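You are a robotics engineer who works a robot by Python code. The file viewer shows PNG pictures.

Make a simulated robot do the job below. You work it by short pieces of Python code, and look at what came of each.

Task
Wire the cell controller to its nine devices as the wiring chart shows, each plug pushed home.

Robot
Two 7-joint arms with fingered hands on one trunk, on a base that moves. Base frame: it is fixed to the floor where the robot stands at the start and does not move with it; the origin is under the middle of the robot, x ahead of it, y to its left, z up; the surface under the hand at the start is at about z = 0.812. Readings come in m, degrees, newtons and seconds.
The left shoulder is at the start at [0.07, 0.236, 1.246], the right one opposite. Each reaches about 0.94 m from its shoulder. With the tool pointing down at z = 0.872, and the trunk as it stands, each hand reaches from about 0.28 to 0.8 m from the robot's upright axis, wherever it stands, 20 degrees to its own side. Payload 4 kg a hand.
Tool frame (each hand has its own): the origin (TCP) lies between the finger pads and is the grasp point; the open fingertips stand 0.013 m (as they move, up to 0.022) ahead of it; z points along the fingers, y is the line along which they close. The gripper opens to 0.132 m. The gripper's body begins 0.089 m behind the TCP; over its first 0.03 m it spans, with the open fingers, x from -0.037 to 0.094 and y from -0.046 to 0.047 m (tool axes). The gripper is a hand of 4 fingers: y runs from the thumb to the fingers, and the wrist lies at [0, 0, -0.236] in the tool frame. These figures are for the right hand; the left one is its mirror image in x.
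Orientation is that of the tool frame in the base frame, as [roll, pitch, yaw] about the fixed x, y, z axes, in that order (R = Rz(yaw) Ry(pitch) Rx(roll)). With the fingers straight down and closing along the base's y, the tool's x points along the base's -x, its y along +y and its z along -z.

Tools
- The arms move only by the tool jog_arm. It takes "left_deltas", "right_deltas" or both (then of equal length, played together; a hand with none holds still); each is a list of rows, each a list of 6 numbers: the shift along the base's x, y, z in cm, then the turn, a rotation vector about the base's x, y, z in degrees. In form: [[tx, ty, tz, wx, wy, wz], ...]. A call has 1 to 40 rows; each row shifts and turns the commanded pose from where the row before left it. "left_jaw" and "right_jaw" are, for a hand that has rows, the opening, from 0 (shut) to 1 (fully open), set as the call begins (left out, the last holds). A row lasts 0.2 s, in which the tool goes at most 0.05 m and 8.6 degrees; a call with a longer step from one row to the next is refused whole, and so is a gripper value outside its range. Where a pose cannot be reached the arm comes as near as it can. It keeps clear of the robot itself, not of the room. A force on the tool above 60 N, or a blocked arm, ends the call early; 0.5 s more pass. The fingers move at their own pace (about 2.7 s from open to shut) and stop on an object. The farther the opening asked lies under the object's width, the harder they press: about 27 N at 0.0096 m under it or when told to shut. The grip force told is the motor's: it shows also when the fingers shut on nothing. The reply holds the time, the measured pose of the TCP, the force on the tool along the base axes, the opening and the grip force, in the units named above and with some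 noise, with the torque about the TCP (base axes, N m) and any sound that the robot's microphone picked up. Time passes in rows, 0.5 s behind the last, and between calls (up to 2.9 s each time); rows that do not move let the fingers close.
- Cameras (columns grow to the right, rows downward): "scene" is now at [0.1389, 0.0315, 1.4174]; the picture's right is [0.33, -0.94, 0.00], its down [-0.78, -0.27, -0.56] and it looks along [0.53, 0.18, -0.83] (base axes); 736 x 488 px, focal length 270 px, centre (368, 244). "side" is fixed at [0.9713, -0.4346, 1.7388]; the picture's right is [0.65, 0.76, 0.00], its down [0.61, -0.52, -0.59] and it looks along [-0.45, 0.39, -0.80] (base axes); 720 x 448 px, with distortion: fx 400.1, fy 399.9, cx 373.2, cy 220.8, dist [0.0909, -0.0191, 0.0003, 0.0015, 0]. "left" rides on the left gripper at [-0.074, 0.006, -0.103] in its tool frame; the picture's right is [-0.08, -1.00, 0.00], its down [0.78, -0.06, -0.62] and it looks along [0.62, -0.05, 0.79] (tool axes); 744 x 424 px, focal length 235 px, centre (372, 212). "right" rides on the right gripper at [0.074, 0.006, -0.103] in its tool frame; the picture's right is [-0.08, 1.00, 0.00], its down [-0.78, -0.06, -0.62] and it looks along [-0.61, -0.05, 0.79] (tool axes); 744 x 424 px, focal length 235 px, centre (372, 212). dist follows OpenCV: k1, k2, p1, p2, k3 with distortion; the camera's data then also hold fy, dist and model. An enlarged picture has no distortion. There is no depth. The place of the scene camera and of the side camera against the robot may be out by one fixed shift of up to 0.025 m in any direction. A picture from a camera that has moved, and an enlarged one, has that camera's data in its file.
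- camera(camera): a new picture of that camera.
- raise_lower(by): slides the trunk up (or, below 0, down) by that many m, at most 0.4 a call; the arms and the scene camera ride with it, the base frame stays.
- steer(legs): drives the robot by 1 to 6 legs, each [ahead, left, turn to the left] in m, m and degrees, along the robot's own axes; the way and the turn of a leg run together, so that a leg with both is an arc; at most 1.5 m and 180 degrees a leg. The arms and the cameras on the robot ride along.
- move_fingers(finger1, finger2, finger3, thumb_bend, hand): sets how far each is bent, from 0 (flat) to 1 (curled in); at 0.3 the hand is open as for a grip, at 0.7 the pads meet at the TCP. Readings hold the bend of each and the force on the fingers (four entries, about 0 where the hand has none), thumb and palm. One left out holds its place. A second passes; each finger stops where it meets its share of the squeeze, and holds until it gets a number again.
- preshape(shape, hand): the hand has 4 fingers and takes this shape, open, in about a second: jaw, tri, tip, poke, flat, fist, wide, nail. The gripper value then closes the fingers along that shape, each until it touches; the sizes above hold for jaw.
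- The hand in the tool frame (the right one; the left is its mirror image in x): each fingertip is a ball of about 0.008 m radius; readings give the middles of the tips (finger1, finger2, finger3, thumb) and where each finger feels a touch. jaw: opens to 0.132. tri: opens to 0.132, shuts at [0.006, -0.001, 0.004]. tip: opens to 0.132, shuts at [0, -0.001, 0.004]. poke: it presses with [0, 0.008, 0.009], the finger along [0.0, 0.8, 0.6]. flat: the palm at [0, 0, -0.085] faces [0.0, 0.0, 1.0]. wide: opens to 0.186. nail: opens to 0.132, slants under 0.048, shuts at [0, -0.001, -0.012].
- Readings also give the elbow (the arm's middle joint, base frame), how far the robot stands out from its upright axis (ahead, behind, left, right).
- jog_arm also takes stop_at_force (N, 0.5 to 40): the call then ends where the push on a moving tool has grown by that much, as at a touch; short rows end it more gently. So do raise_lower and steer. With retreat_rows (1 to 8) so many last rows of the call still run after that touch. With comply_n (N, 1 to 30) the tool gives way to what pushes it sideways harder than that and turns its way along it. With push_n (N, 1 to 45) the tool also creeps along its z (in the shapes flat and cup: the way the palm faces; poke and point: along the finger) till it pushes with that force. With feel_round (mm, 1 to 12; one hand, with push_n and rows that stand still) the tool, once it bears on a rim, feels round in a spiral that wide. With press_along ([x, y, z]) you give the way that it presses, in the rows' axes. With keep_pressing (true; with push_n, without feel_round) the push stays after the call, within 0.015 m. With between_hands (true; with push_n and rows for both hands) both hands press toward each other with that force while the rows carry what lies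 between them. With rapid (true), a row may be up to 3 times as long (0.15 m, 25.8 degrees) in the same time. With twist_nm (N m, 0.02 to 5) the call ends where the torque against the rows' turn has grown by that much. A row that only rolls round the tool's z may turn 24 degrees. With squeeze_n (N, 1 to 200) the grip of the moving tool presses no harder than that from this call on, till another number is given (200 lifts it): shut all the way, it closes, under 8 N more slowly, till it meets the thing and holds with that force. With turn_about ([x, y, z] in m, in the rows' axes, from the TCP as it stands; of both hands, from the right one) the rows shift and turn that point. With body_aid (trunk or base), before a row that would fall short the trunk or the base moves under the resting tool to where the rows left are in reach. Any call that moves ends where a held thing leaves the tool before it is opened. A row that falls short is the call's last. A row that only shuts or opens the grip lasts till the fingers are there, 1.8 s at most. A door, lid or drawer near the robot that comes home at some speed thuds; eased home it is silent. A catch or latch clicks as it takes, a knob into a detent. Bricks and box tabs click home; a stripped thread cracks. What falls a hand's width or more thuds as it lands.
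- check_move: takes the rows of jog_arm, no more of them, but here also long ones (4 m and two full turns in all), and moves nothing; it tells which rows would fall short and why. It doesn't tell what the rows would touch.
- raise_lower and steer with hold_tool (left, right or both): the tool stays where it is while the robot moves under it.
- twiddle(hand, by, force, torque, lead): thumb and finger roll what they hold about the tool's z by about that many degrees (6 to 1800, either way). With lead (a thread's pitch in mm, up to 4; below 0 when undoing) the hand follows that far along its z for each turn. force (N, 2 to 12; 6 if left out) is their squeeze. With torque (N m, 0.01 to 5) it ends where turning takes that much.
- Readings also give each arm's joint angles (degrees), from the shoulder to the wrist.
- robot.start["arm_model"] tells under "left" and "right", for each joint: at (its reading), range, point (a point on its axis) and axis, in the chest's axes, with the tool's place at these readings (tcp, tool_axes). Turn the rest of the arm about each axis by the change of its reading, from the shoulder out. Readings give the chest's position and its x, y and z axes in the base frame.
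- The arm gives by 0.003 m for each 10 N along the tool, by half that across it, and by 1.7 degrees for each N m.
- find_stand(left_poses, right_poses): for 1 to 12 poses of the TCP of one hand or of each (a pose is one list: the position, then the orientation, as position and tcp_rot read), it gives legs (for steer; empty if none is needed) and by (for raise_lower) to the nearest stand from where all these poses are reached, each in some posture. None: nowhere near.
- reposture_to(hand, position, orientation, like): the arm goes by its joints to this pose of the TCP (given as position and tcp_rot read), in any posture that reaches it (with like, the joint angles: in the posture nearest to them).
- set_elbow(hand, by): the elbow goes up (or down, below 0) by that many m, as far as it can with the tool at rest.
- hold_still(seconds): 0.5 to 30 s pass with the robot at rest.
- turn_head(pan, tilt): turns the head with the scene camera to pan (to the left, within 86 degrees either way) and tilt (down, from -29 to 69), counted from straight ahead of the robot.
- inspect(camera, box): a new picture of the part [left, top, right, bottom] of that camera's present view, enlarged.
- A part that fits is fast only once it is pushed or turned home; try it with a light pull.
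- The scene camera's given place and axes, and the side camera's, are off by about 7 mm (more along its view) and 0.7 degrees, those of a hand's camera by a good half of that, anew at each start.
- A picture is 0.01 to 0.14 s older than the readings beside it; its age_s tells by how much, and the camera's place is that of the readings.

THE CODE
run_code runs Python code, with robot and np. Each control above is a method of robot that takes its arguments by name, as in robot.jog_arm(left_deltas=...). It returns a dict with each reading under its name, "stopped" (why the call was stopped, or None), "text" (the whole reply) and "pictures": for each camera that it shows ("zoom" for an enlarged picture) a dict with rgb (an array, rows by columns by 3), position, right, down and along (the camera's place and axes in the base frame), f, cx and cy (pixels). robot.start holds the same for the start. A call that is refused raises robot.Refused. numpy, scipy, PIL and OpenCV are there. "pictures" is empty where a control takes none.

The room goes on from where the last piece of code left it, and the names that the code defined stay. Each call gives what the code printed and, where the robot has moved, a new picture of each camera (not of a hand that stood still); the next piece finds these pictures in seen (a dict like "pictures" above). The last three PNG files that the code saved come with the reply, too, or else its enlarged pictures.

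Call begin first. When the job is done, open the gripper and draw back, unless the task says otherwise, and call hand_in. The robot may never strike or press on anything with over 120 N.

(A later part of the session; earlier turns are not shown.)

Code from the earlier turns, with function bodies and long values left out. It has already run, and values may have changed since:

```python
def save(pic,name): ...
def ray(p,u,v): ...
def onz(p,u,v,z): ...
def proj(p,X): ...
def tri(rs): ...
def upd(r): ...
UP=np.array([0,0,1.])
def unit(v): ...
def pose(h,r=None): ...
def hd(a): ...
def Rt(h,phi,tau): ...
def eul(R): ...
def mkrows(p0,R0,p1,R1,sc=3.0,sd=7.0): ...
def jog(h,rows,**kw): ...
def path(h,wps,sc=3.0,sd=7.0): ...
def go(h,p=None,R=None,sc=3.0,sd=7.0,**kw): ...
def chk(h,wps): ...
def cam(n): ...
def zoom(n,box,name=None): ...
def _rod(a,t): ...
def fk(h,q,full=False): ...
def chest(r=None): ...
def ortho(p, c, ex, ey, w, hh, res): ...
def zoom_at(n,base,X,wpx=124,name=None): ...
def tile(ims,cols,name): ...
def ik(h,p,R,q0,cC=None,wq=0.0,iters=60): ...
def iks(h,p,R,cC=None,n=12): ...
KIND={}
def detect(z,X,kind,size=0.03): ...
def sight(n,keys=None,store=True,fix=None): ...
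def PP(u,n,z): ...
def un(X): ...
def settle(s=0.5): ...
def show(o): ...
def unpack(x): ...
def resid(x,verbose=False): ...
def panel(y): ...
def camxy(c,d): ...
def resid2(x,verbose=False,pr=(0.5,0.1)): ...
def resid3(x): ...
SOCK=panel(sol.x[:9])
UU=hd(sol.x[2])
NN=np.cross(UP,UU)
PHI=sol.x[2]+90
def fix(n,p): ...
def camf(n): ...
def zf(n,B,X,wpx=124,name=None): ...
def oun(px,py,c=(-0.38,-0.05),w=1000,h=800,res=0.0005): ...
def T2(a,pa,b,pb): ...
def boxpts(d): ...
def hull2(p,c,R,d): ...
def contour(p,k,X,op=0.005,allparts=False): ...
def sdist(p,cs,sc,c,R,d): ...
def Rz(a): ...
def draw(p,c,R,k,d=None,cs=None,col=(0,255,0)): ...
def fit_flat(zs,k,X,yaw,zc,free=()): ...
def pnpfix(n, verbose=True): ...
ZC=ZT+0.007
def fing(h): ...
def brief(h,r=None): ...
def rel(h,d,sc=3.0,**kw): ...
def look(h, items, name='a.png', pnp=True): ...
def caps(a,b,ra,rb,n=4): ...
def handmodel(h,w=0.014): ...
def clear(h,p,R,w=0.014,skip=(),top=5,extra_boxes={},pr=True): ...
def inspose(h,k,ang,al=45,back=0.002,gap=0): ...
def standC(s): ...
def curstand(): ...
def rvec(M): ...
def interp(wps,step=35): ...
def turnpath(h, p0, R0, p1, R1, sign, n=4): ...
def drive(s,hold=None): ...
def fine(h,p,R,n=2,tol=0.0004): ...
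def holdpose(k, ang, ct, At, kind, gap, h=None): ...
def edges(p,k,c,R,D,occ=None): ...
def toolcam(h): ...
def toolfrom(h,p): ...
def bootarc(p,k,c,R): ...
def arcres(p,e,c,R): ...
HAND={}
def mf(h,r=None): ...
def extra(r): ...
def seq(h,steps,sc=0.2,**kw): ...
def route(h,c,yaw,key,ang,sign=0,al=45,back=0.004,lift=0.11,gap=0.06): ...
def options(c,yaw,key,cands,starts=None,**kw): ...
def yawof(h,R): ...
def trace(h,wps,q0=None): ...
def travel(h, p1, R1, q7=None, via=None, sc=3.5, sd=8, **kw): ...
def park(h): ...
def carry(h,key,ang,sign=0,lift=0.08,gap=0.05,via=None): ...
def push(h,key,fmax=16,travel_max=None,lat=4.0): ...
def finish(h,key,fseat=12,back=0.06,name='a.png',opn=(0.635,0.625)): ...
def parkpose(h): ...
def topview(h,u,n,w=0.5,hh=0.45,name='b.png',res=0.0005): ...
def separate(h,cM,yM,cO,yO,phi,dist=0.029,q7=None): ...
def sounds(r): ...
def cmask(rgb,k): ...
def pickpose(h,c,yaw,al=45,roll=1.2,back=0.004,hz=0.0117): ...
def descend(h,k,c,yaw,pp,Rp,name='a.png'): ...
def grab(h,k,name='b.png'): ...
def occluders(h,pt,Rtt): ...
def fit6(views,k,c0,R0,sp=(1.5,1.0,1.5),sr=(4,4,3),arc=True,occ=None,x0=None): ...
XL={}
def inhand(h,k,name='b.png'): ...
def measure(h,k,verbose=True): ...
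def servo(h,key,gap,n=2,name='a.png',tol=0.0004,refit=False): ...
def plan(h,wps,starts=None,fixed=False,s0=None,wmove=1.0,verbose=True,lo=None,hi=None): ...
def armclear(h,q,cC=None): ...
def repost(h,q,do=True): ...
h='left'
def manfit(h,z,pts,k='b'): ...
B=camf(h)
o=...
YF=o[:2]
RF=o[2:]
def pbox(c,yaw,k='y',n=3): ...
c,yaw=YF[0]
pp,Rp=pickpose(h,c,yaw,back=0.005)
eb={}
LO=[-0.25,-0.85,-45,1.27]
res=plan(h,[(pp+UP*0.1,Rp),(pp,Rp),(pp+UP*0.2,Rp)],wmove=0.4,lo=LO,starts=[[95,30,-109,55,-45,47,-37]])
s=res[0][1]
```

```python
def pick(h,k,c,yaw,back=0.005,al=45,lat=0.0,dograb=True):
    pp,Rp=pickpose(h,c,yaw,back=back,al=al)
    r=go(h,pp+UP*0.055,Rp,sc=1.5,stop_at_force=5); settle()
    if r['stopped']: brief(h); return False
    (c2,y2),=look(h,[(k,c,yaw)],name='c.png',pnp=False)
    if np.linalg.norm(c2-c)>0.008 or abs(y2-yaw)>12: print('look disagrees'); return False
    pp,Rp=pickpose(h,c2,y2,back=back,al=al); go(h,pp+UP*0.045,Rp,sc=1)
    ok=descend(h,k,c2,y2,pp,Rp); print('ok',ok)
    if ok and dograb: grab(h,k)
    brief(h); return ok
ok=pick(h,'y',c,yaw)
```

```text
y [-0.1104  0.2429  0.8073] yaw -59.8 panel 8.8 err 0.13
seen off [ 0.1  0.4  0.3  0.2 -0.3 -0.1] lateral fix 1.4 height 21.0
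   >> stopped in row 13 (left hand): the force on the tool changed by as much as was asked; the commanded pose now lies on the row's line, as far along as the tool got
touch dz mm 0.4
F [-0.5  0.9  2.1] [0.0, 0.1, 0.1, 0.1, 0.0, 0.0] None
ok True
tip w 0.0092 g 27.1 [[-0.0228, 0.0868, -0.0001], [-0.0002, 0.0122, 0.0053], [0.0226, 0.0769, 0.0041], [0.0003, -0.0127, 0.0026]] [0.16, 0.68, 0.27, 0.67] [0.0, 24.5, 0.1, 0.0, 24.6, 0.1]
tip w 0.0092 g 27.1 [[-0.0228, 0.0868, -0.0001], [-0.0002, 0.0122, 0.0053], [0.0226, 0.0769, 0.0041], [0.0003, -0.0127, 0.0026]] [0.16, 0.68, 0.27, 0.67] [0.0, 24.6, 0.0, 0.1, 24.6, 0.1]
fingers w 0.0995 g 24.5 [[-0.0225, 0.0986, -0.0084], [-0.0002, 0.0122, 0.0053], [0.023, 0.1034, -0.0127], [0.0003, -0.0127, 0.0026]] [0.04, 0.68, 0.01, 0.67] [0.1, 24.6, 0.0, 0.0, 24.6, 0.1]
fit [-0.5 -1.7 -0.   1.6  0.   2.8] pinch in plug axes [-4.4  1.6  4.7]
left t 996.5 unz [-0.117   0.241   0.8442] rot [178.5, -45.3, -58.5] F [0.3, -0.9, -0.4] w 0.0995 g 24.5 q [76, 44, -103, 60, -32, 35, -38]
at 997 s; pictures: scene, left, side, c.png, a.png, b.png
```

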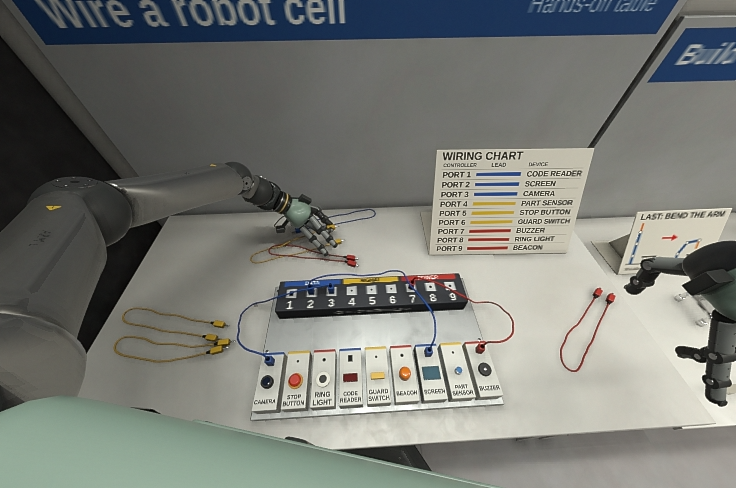

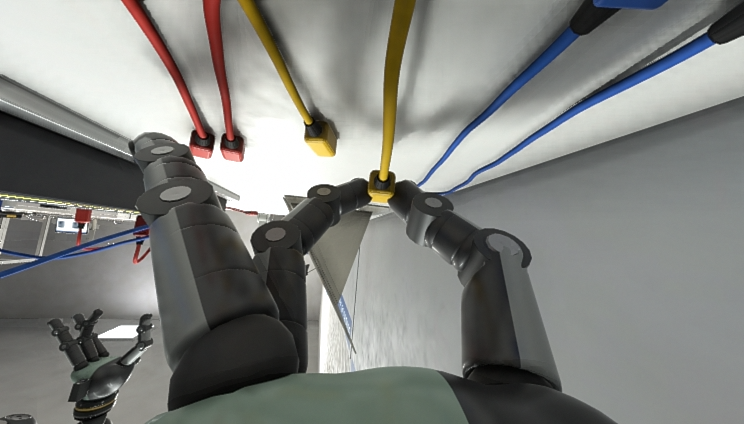

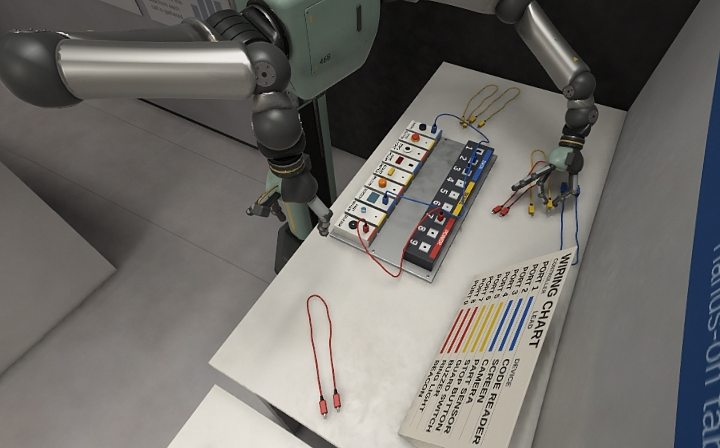

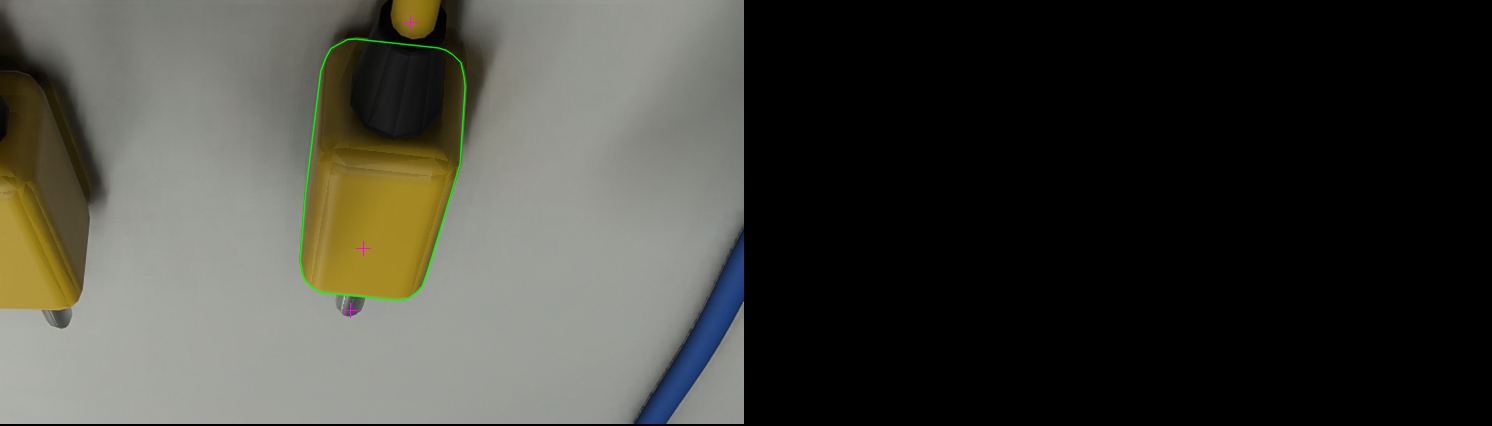

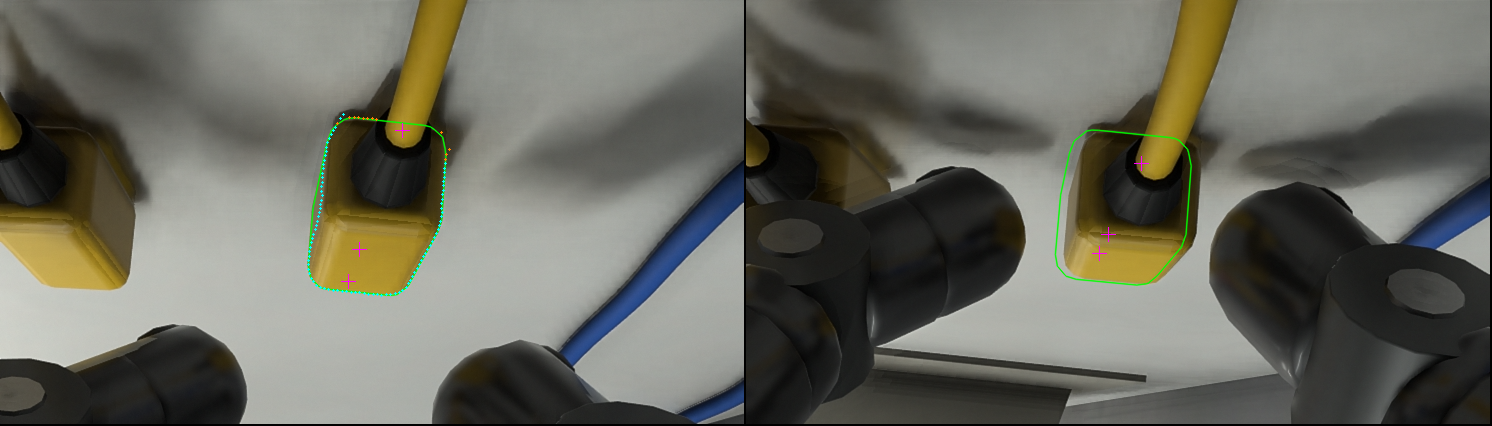

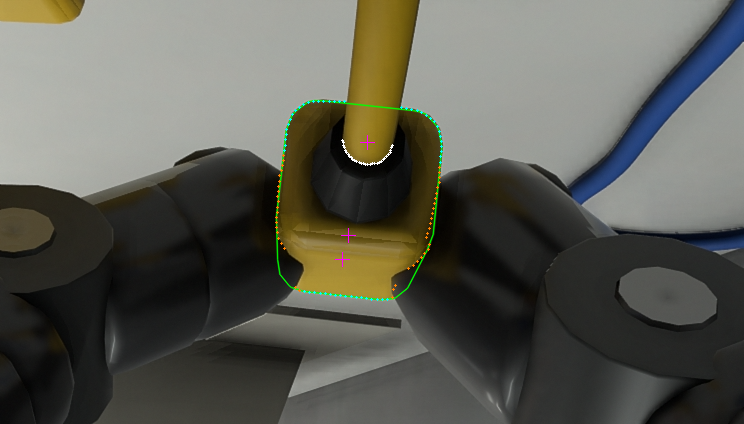

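```python
def scanc(h,key,cs=range(0,360,15),w=0.018,hand=None):
    out=[]
    for a in cs:
        p1,R1=holdpose(key,a,*(hand or HAND[h]),KIND[key],0.0,h); o=clear(h,p1,R1,w,skip=(key,'dev'+key[1]) if key[0]=='d' else (key,),pr=False)
        o=[x for x in o if not (x[2]=='outer' and x[1].startswith(('dev','ctrl')) and x[0]>0.002)]
        out.append('%d:%s/%s %.0f'%(a,o[0][1],o[0][2],o[0][0]*1000))
    print(key,' | '.join(out))
scanc(h,'d2'); scanc(h,'d5'); scanc(h,'p4')
p0,R0=pose(h)
R1=Rt(h,PHI-90+180,0)
r=jog(h,path(h,[(p0+UP*0.05-UU*0.01,R0),(PP(-0.22,0.19,1.05),R1)],sc=1.2,sd=4)); settle(1); brief(h)
zf('scene',camf('scene'),PP(-0.2,0.2,0.85),170,'a.png')
```

```text
d2 0:feat2/ttip -1 | 15:feat2/ttip -2 | 30:feat2/ttip -2 | 45:tail_d1/fing -8 | 60:tail_d1/fing -8 | 75:plug_d1/fing 2 | 90:plug_d1/fing 7 | 105:feat2/ftip 10 | 120:feat2/ftip 5 | 135:feat2/ftip 2 | 150:feat2/ftip 1 | 165:feat2/ftip 1 | 180:feat2/ftip 1 | 195:feat2/ftip 3 | 210:feat2/ftip 7 | 225:feat4/outer 8 | 240:feat4/outer 6 | 255:dev1/ttip 13 | 270:plug_d1/thumb 11 | 285:plug_d1/thumb 3 | 300:tail_d1/thumb -8 | 315:tail_d1/thumb -11 | 330:tail_d1/thumb -4 | 345:feat2/ttip 1
d5 0:feat5/ttip 7 | 15:feat5/ttip 6 | 30:feat5/ttip 6 | 45:feat5/ttip 7 | 60:feat5/ttip 8 | 75:feat6/thumb 10 | 90:feat3/outer 3 | 105:feat3/outer 4 | 120:dev6/ttip 12 | 135:feat5/ftip 10 | 150:feat5/ftip 9 | 165:tail_d7/palm 2 | 180:tail_d7/palm 6 | 195:tail_d7/palm 6 | 210:feat6/outer 4 | 225:feat7/outer 6 | 240:plug_d7/outer -3 | 255:plug_d7/outer -10 | 270:tail_d7/outer 0 | 285:tail_d7/outer 11 | 300:dev4/ttip 12 | 315:dev4/ttip 13 | 330:feat5/ttip 12 | 345:feat5/ttip 9
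p4 0:tail_p2/palm 3 | 15:tail_p2/outer 4 | 30:tail_p2/outer -0 | 45:tail_p3/fing -7 | 60:tail_p3/fing -11 | 75:plug_p2/outer -12 | 90:tail_p2/outer -8 | 105:ctrl/ttip 7 | 120:ctrl/ttip 7 | 135:ctrl/ttip 7 | 150:ctrl/ttip 7 | 165:ctrl/ttip 7 | 180:ctrl/ttip 7 | 195:ctrl/ttip 7 | 210:ctrl/ttip 7 | 225:ctrl/ttip 7 | 240:ctrl/ttip 7 | 255:ctrl/ttip 7 | 270:plug_p3/thumb 6 | 285:plug_p3/thumb -2 | 300:tail_p3/thumb -9 | 315:tail_p3/thumb -11 | 330:tail_p3/thumb -0 | 345:tail_p2/palm 1
left t 1003.1 unz [-0.2217  0.1895  1.0478] rot [-179.9, 0.2, -68.7] F [1.2, 0.3, -0.4] w 0.0994 g 24.1 q [119, 36, -126, 77, -78, 26, -41]
at 1003 s; pictures: scene, left, side, a.png
```

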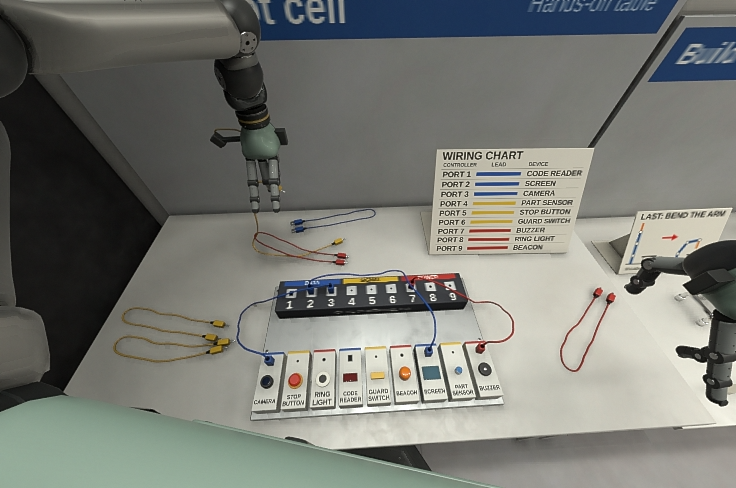

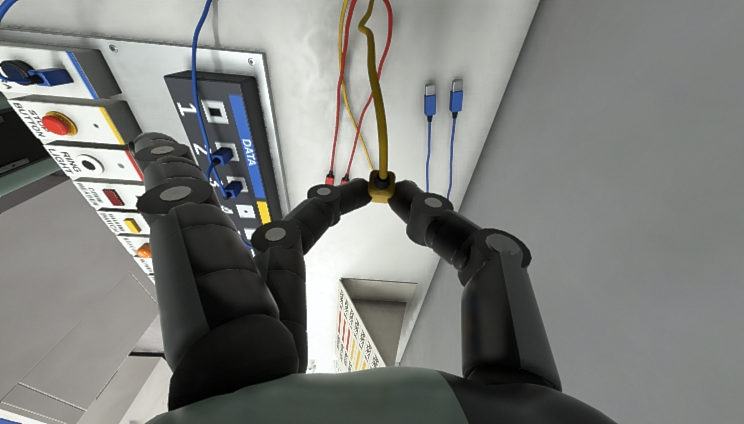

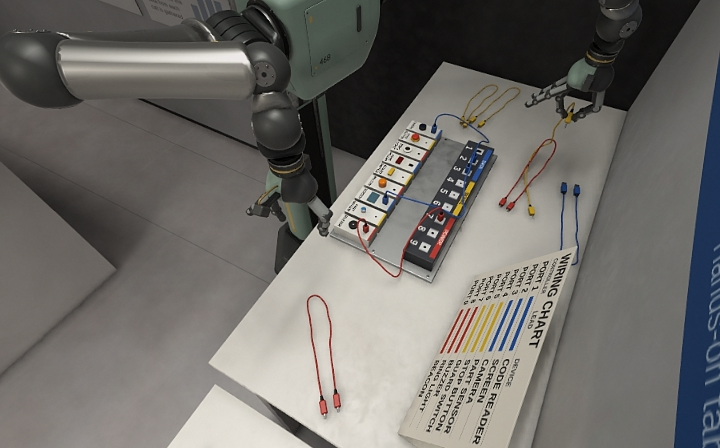

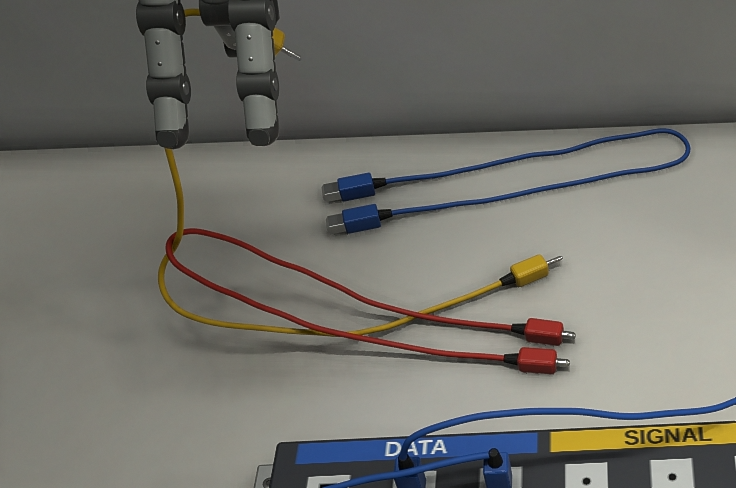

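```python
r=upd(robot.raise_lower(by=0.175,stop_at_force=4)); extra(r); settle(1); brief(h); print(curstand())
zf('scene',camf('scene'),PP(-0.2,0.2,0.9),170,'a.png'); zf('side',camf('side'),PP(-0.2,0.2,0.9),170,'b.png')
```

```text
left t 1015.7 unz [-0.2214  0.1905  1.222 ] rot [-179.9, 0.2, -68.7] F [0.2, -0.4, 0.4] w 0.0994 g 25.0 q [119, 36, -126, 77, -78, 26, -41]
[ -0.0378  -0.4803 -13.024    1.4406]
at 1016 s; pictures: scene, right, left, side, a.png, b.png
```

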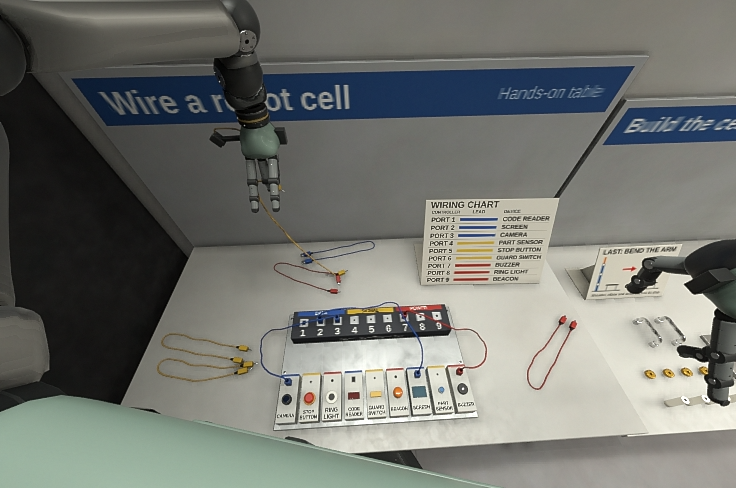

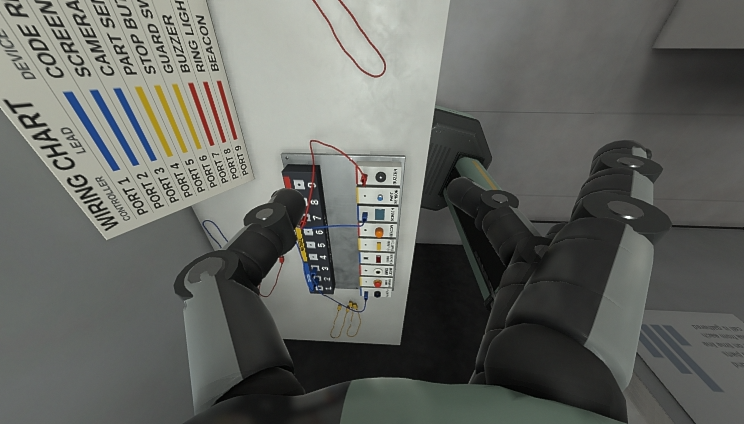

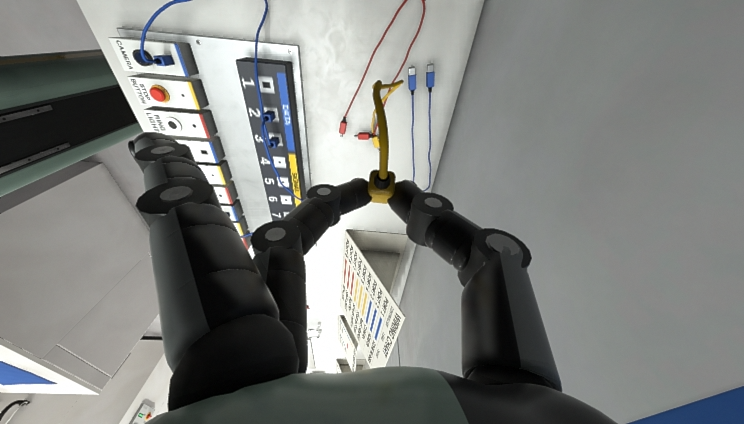

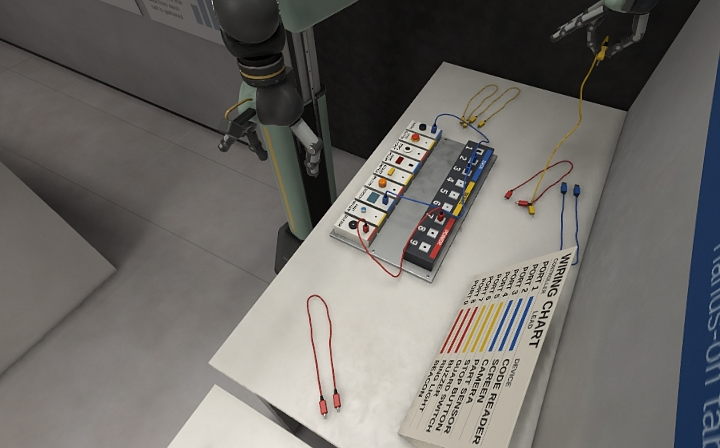

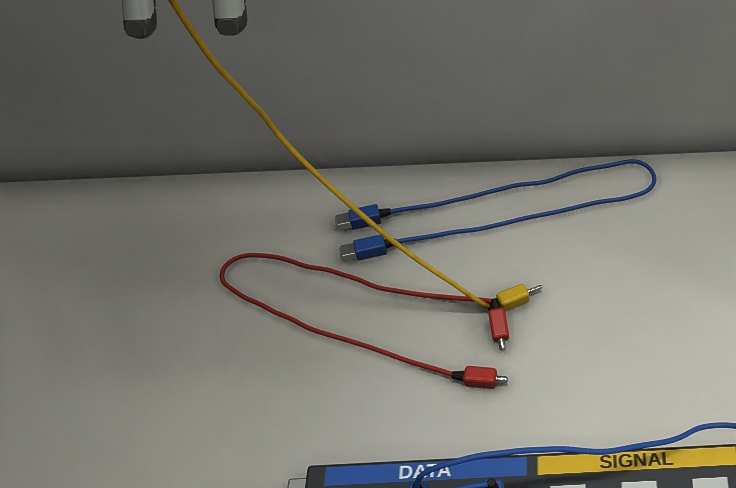

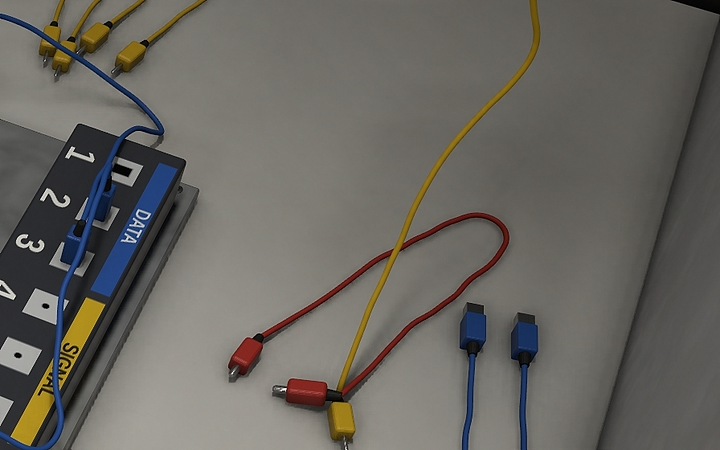

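```python
R1=Rt(h,PHI-90+150,10)
for tgt in (PP(-0.09,0.18,1.27),PP(-0.09,0.18,1.35)):
    tr=trace(h,[(tgt,R1)]); print(tr[-1][0].round(),max(t[1] for t in tr),min(t[2] for t in tr))
r=jog(h,path(h,[(PP(-0.09,0.18,1.26),R1),(PP(-0.09,0.18,1.35),R1)],sc=0.8,sd=3)); settle(2); brief(h)
zf('scene',camf('scene'),PP(-0.13,0.2,0.87),150,'a.png'); zf('side',camf('side'),PP(-0.13,0.2,0.87),150,'b.png')
```

```text
[ 126.   12. -134.   75.  -73.   35.  -54.] 4.828122372321912e-16 8.921261104912745
[ 133.    7. -140.   68.  -76.   47.  -61.] 4.533289163697501e-16 7.033272952246307
left t 1024.9 unz [-0.0903  0.1795  1.3507] rot [179.6, 10.0, -98.7] F [0.0, 0.2, -0.5] w 0.0994 g 25.0 q [134, 7, -139, 69, -77, 46, -60]
at 1025 s; pictures: scene, left, side, a.png, b.png
```

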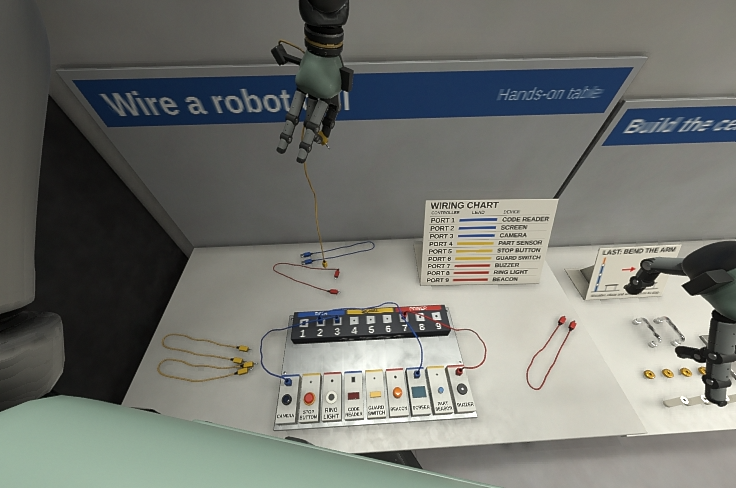

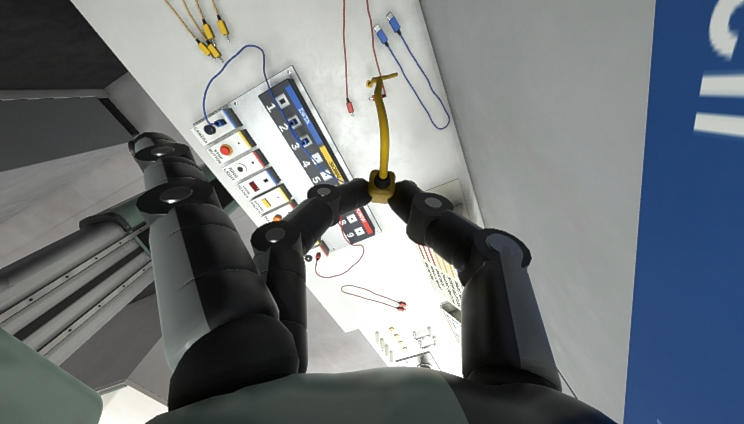

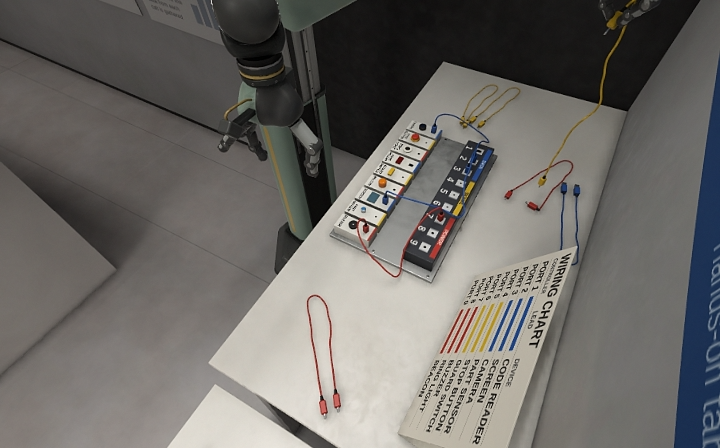

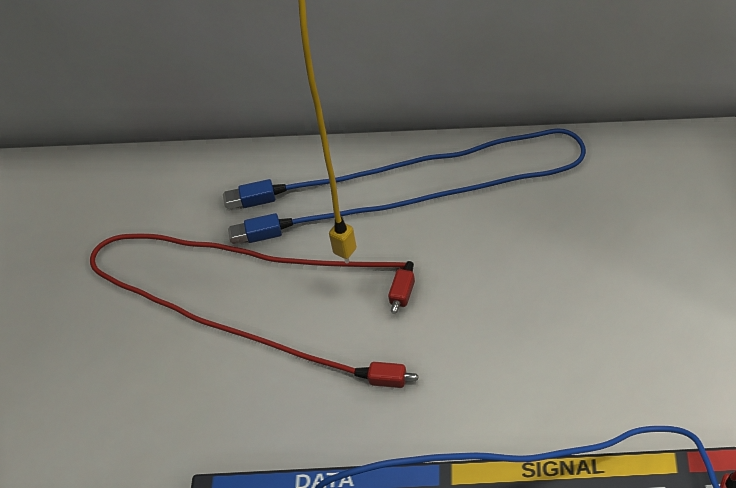

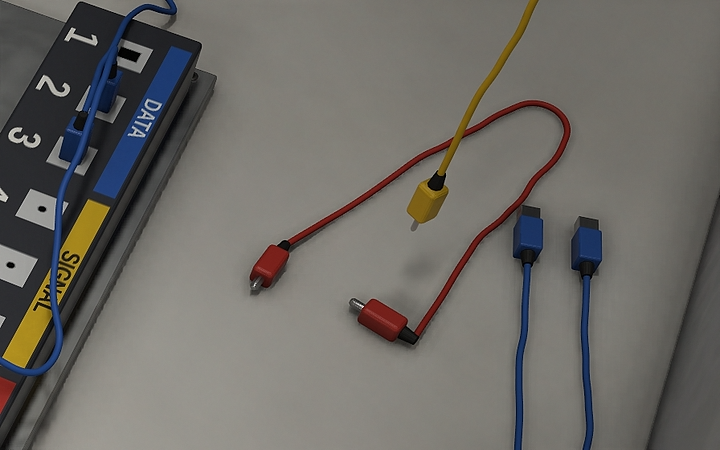

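```python
pi_,Ri=holdpose('d2',102,*HAND[h],'y',0.0,h); clear(h,pi_,Ri,0.02,skip=('dev2',))
Ra=Rt(h,PHI-90+130,45)
wp=[(PP(-0.39,0.09,1.33),Ra),(PP(-0.33,0.02,1.2),Ra),(PP(-0.22,-0.11,1.05),Ri),(pi_,Ri)]
st=[[134,7,-139,69,-77,46,-60],[80,30,-100,80,-50,-30,-110],[25,20,-20,90,0,-60,-110]]
res=plan(h,wp,starts=st,wmove=0.3)
res1=plan(h,wp[:2],starts=st,wmove=0.5)
res2=plan(h,wp[2:],starts=st,wmove=0.3)
```

```text
clear: dev3/ttip 10.9, feat1/outer 11.1, feat2/ftip 11.5, plug_d1/fing 12.5, plug_d1/ftip 13.5
left cost 1.3 stand [ 0.08 -0.76 -6.14  1.45] margin 21 q0 [110, 32, -121, 40, -63, -10, -126] qN [63, 44, -123, 92, -1, -57, -146]
left cost 1.6 stand [-0.2  -0.77 -6.68  1.45] margin 18 q0 [85, 9, -40, 35, -61, -83, -154] qN [51, 9, -100, 68, -25, -69, -139]
left cost 0.3 stand [ 0.24 -0.5  26.47  1.45] margin 27 q0 [116, 32, -117, 74, -57, -12, -126] qN [107, 41, -118, 98, -55, -31, -114]
left cost 1.1 stand [-0.17 -0.76 -1.91  1.45] margin 18 q0 [85, 8, -42, 36, -63, -80, -154] qN [61, 7, -34, 62, -61, -96, -148]
left cost 0.1 stand [ 0.   -0.85 12.45  1.32] margin 31 q0 [97, 16, -107, 76, -53, -29, -128] qN [80, 10, -116, 75, -38, -43, -127]
left cost 0.2 stand [-0.08 -0.8   5.74  1.44] margin 32 q0 [67, 22, -85, 85, -52, -59, -139] qN [60, 9, -111, 68, -23, -57, -140]
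at 1025 s; pictures: none, as the robot has not moved
```

```python
tr=trace(h,[(PP(-0.30,0.11,1.37),Rt(h,PHI-90+140,25))]); print(tr[-1][0].round(),max(t[1] for t in tr),min(t[2] for t in tr))
r=go(h,PP(-0.30,0.11,1.37),Rt(h,PHI-90+140,25),sc=1.0,sd=3); brief(h)
drive([0.08,-0.60,5,1.4406],hold='left'); brief(h)
r=go(h,PP(-0.40,0.09,1.35),Rt(h,PHI-90+130,35),sc=0.8,sd=3); settle(3); brief(h)
zf('scene',camf('scene'),PP(-0.42,0.08,0.85),150,'a.png')
```

```text
[ 156.   35. -147.  109.  -79.   21.  -67.] 2.3583480172043173e-16 0.4946257953704958
left t 1030.2 unz [-0.3011  0.1115  1.3702] rot [-179.6, 24.9, -108.3] F [-0.5, -0.4, -1.1] w 0.0994 g 24.6 q [156, 35, -147, 110, -78, 21, -66]
stand [ 0.0804 -0.5984  4.9544  1.4421]
left t 1037.1 unz [-0.2998  0.1136  1.3692] rot [-180.0, 25.0, -108.4] F [-0.4, 0.3, -0.1] w 0.0994 g 24.9 q [126, 11, -140, 51, -75, 29, -102]
left t 1043.6 unz [-0.3996  0.0884  1.3496] rot [-179.7, 35.0, -118.5] F [-0.2, -0.7, -1.0] w 0.0994 g 24.6 q [129, 35, -131, 75, -70, 2, -110]
at 1044 s; pictures: scene, right, left, side, a.png
```

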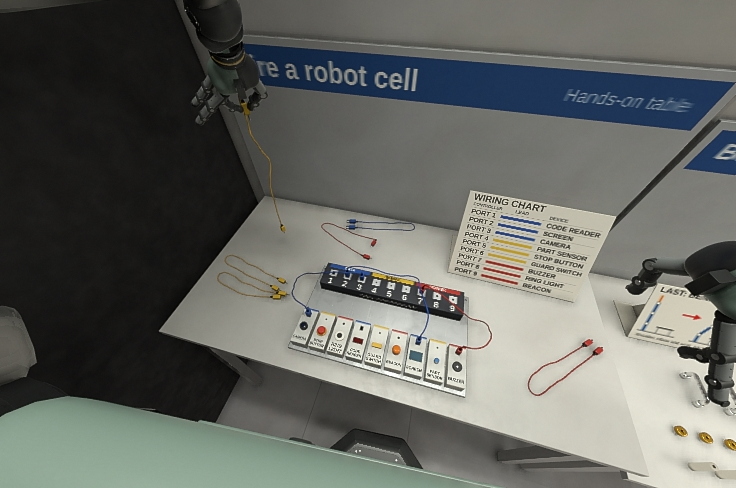

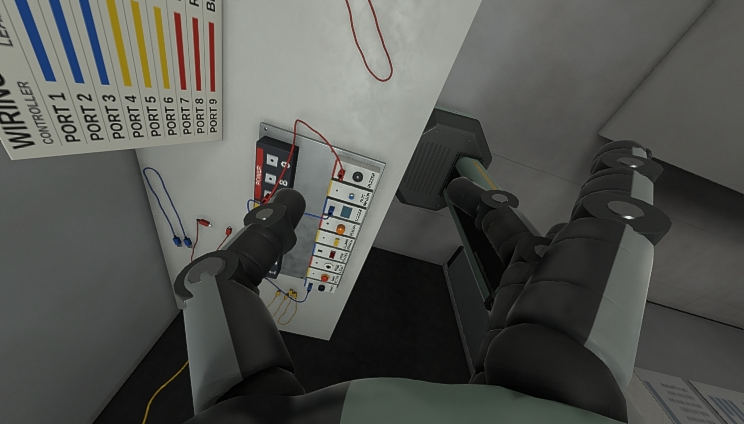

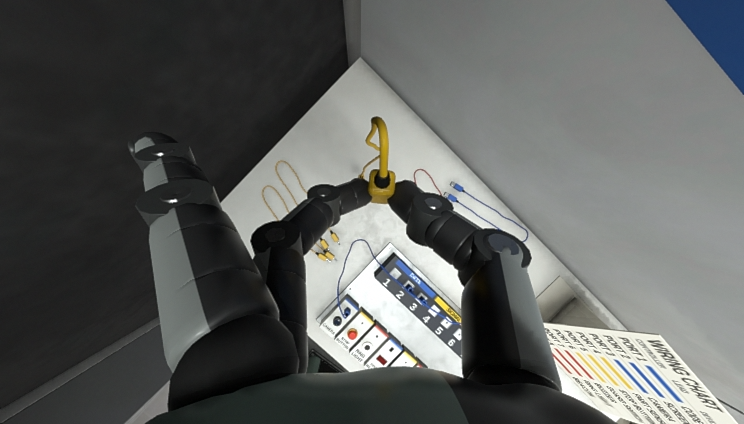

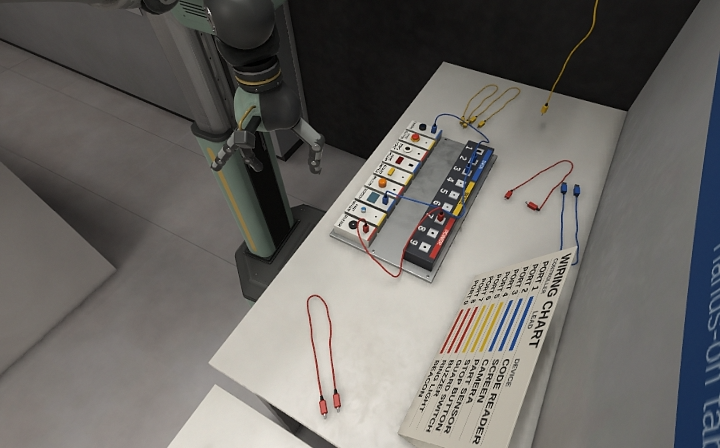

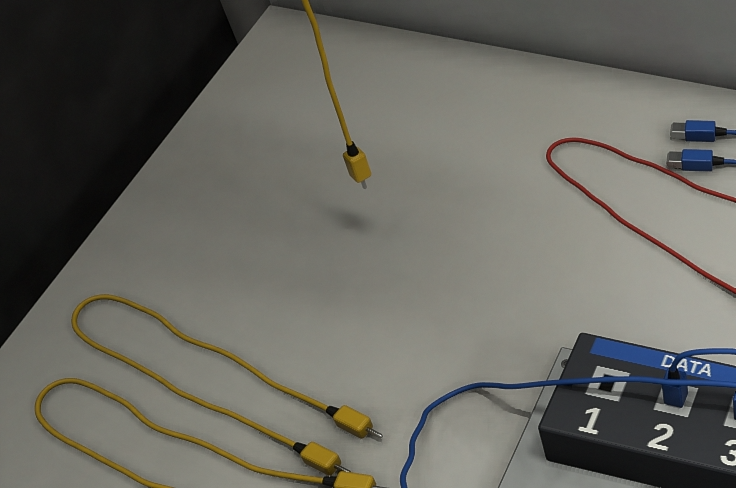

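```python
Ra=Rt(h,PHI-90+130,35)
r=jog(h,path(h,[(PP(-0.39,0.08,1.305),Ra),(PP(-0.33,0.01,1.26),Ra),(PP(-0.28,-0.05,1.19),Rt(h,PHI-90+120,40))],sc=0.8,sd=3)); brief(h)
drive([0.02,-0.80,8,1.40],hold='left'); brief(h)
pi_,Ri=holdpose('d2',102,*HAND[h],'y',0.0,h)
r=jog(h,path(h,[(PP(-0.21,-0.13,1.05),Ri),(pi_+UP*0.06+NN*0.01,Ri)],sc=1.0,sd=3)); settle(1); brief(h)
r=upd(robot.turn_head(pan=3,tilt=42))
XL[h]=None
o=measure(h,'y'); print(o[4].round(2)); save({'rgb':o[5]},'a.png')
```

```text
left t 1050.6 unz [-0.2788 -0.0498  1.1895] rot [-179.9, 40.2, -128.5] F [-0.1, -0.4, -1.3] w 0.0994 g 25.4 q [120, 45, -129, 123, -71, -30, -81]
stand [ 0.0214 -0.7977  8.0408  1.4014]
left t 1058.1 unz [-0.2776 -0.0495  1.1899] rot [179.5, 39.9, -129.0] F [0.1, 0.1, 0.2] w 0.0994 g 25.1 q [110, 15, -122, 70, -63, -12, -103]
left t 1066.2 unz [-0.1693 -0.1597  0.9288] rot [176.4, 45.2, -152.0] F [-0.2, -1.5, -0.2] w 0.0994 g 25.1 q [83, 18, -125, 88, -36, -48, -118]
pnp left 5 shift(u,n,z) mm [ 0.19 -0.92 -0.13] rot [-0.01  0.05 -0.02]
[ 0.03 -0.01 -0.02 -0.34 -3.25 -0.18]
at 1067 s; pictures: scene, right, left, side, a.png
```

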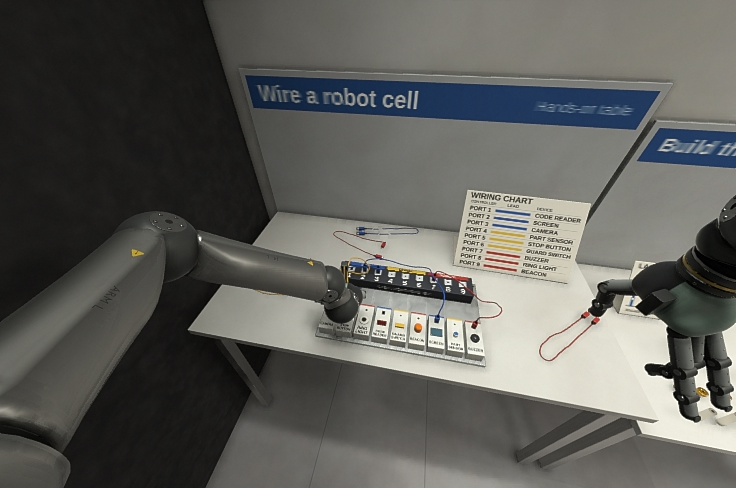

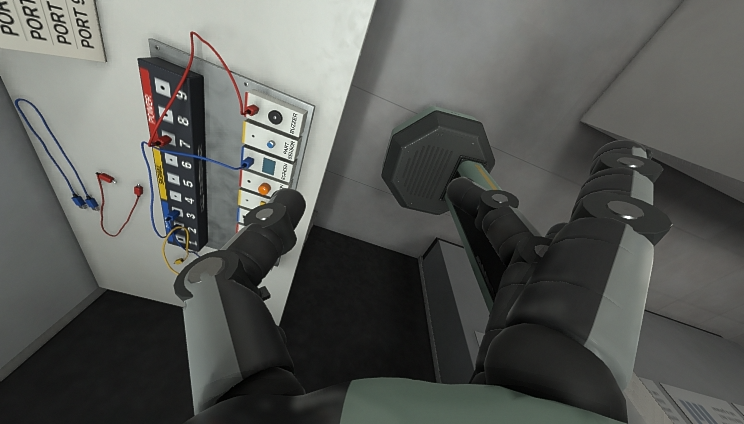

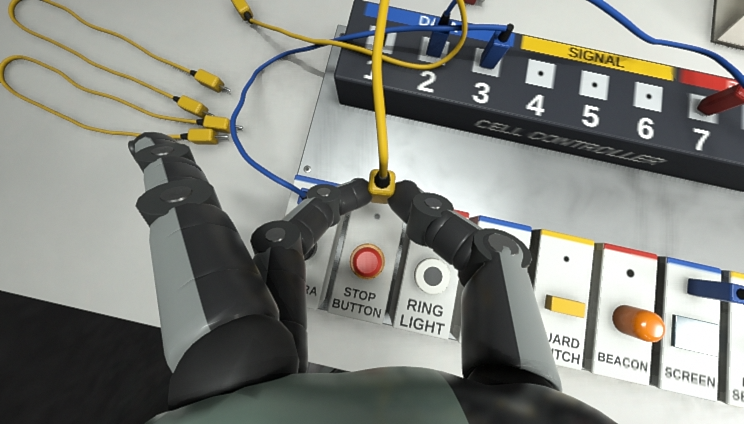

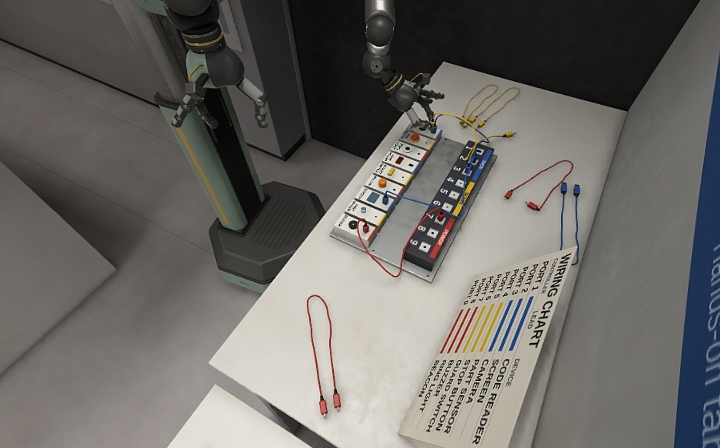

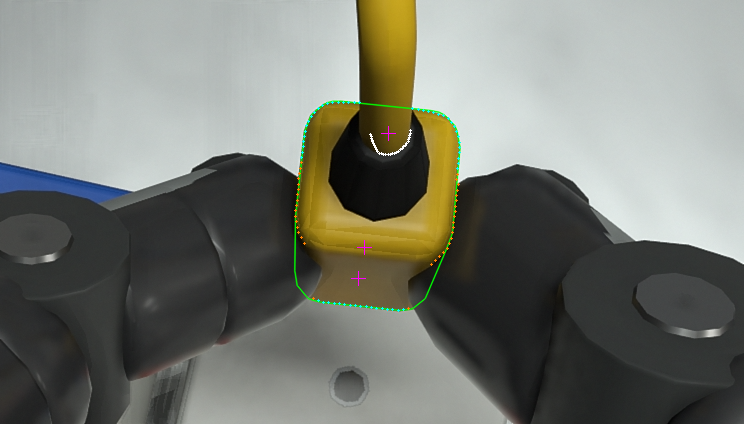

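```python
e=servo(h,'d2',0.016,n=2)
o=measure(h,'y'); print(o[4].round(2)); save({'rgb':o[5]},'b.png')
e=servo(h,'d2',0.004,n=3); brief(h)
p,R=pose(h); clear(h,p-UP*0.018,R,0.014,skip=('dev2',))
Bs=camf('side'); zf('side',Bs,SOCK['d2']+UP*0.015,60,'c.png')
```

```text
pnp left 5 shift(u,n,z) mm [ 0.15 -0.98 -0.12] rot [-0.01  0.05 -0.02]
pts 5 fit [0. 0. 0. 0. 0. 0.] tip err mm [-2.22  7.34 45.93] tilt u,n [ 0.4 -3. ] twist 0
pts 5 fit [0. 0. 0. 0. 0. 0.] tip err mm [-0.35 -0.11 16.35] tilt u,n [-0.3 -0.3] twist 0
pnp left 5 shift(u,n,z) mm [-0.87 -0.82  0.23] rot [-0.04  0.05  0.03]
[-0.12 -0.13  0.06 -0.35 -3.11 -0.89]
pnp left 5 shift(u,n,z) mm [-0.89 -0.83  0.24] rot [-0.04  0.04  0.03]
pts 5 fit [0. 0. 0. 0. 0. 0.] tip err mm [-0.9  -0.15 16.52] tilt u,n [-1.  -0.2] twist 0
pts 6 fit [0. 0. 0. 0. 0. 0.] tip err mm [0.76 0.61 3.45] tilt u,n [0.3 0.1] twist 0
pts 6 fit [0. 0. 0. 0. 0. 0.] tip err mm [-0.38  0.13  3.64] tilt u,n [-0.3 -0. ] twist 0
left t 1072.7 unz [-0.1671 -0.1675  0.886 ] rot [177.0, 48.1, -151.4] F [0.4, 0.6, 0.0] w 0.0994 g 24.9 q [78, 16, -129, 85, -25, -53, -122]
clear: feat1/outer 8.4, feat2/ftip 11.1, dev1/outer 11.6, feat2/fing 12.5, dev3/ttip 13.0
at 1073 s; pictures: scene, left, side, b.png, a.png, c.png
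```

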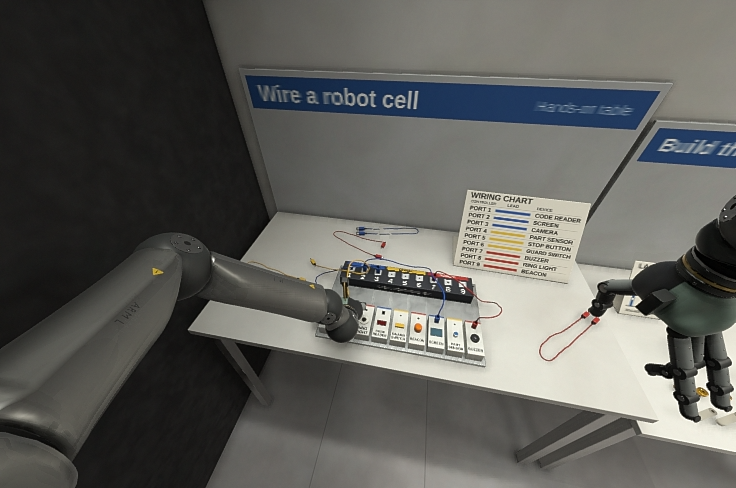

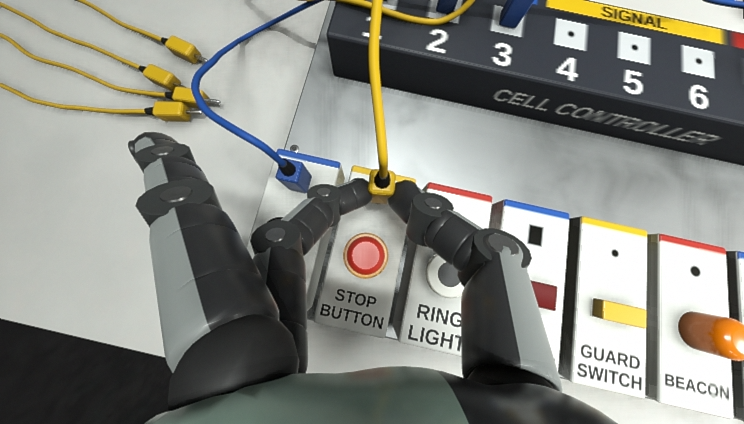

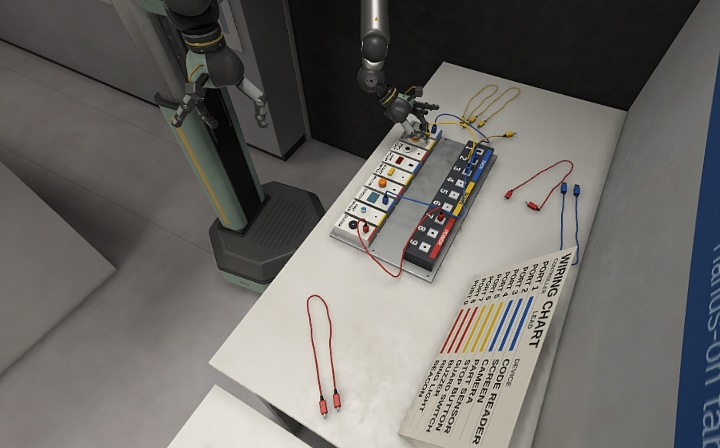

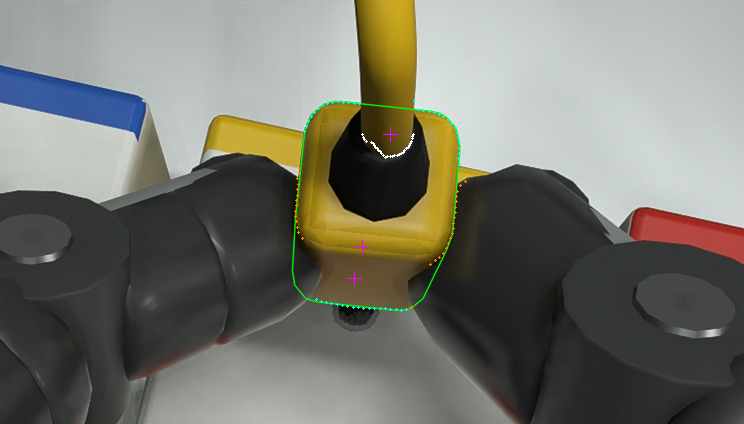

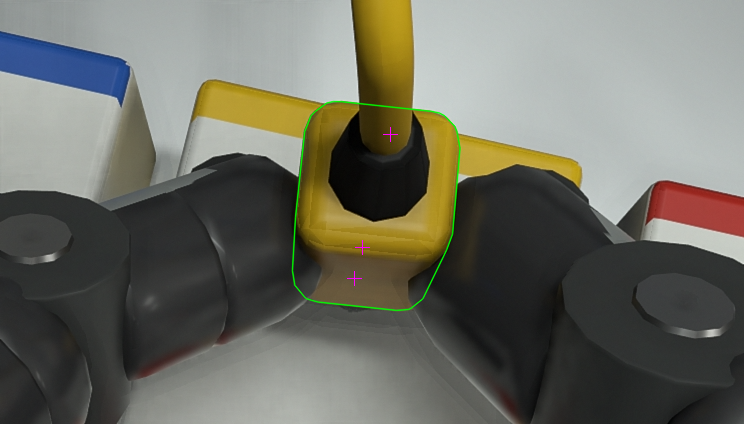

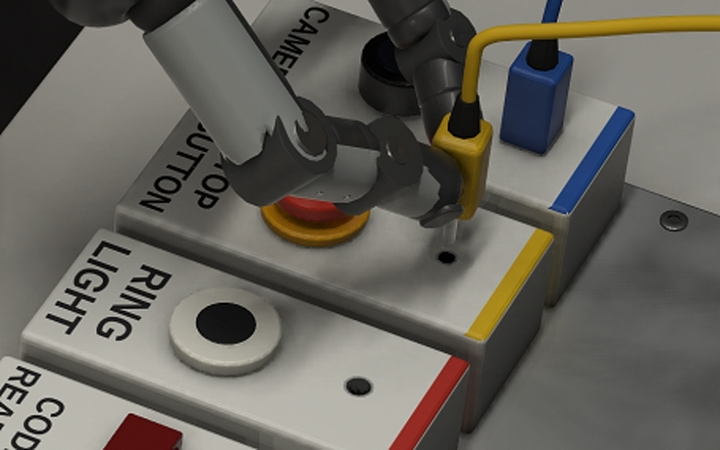

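```python
ok=push(h,'d2'); print(ok); brief(h)
if ok:
    finish(h,'d2',opn=(0.645,0.63))
```

```text
>> heard: snap
2.0/3.9:(-0.3,0.1,-0.0) 4.0/5.2:(0.2,-0.1,-0.4) 6.0/6.8:(-0.1,-0.0,-0.3) 8.0/7.9:(-0.6,-0.2,0.2) 10.0/9.9:(-0.4,-0.4,2.5) 11.4/10.7:(0.3,-0.6,3.9) 12.8/13.2:(-0.0,-0.2,2.9) 14.2/13.1:(-0.3,-0.0,3.8) 15.6/14.4:(-0.1,-0.8,5.3) 17.0/14.8:(-0.2,-1.0,6.8) 18.4/14.5:(-0.5,-1.0,8.2) 19.8/16.1:(-0.7,-1.1,10.3) 21.2/18.5:(-0.0,-0.8,9.6) 22.6/18.7:(0.1,-0.6,9.2)
fingers w 0.099 g 27.6 [[-0.0225, 0.0986, -0.0084], [-0.0002, 0.0122, 0.0053], [0.023, 0.1034, -0.0127], [0.0, -0.0126, 0.0031]] [0.04, 0.68, 0.01, 0.67] [0.1, 27.4, 0.1, 0.1, 27.5, 0.0]
True
left t 1089.1 unz [-0.1673 -0.1685  0.8673] rot [177.1, 48.3, -151.3] F [-0.5, -1.0, 9.1] w 0.099 g 27.6 q [75, 16, -129, 82, -21, -53, -126]
Fz 9.0 10.3 13.2 | 9.8 5.5 0.7 -2.2 | -1.1
[0.0, 0.0, 0.1, 0.0, 0.1, 0.0]
left t 1105.0 unz [-0.1577 -0.2215  0.9551] rot [177.0, 48.0, -151.3] F [0.4, 1.5, 0.0] w 0.1127 g 0.1 q [78, 25, -115, 103, -44, -64, -116]
pnp left 9 shift(u,n,z) mm [ 0.05 -0.39 -0.22] rot [ 0.04 -0.    0.01]
pnp scene 8 shift(u,n,z) mm [-1.07 -1.63  0.67] rot [ 0.04 -0.02  0.  ]
at 1105 s; pictures: scene, left, side, a.png
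```

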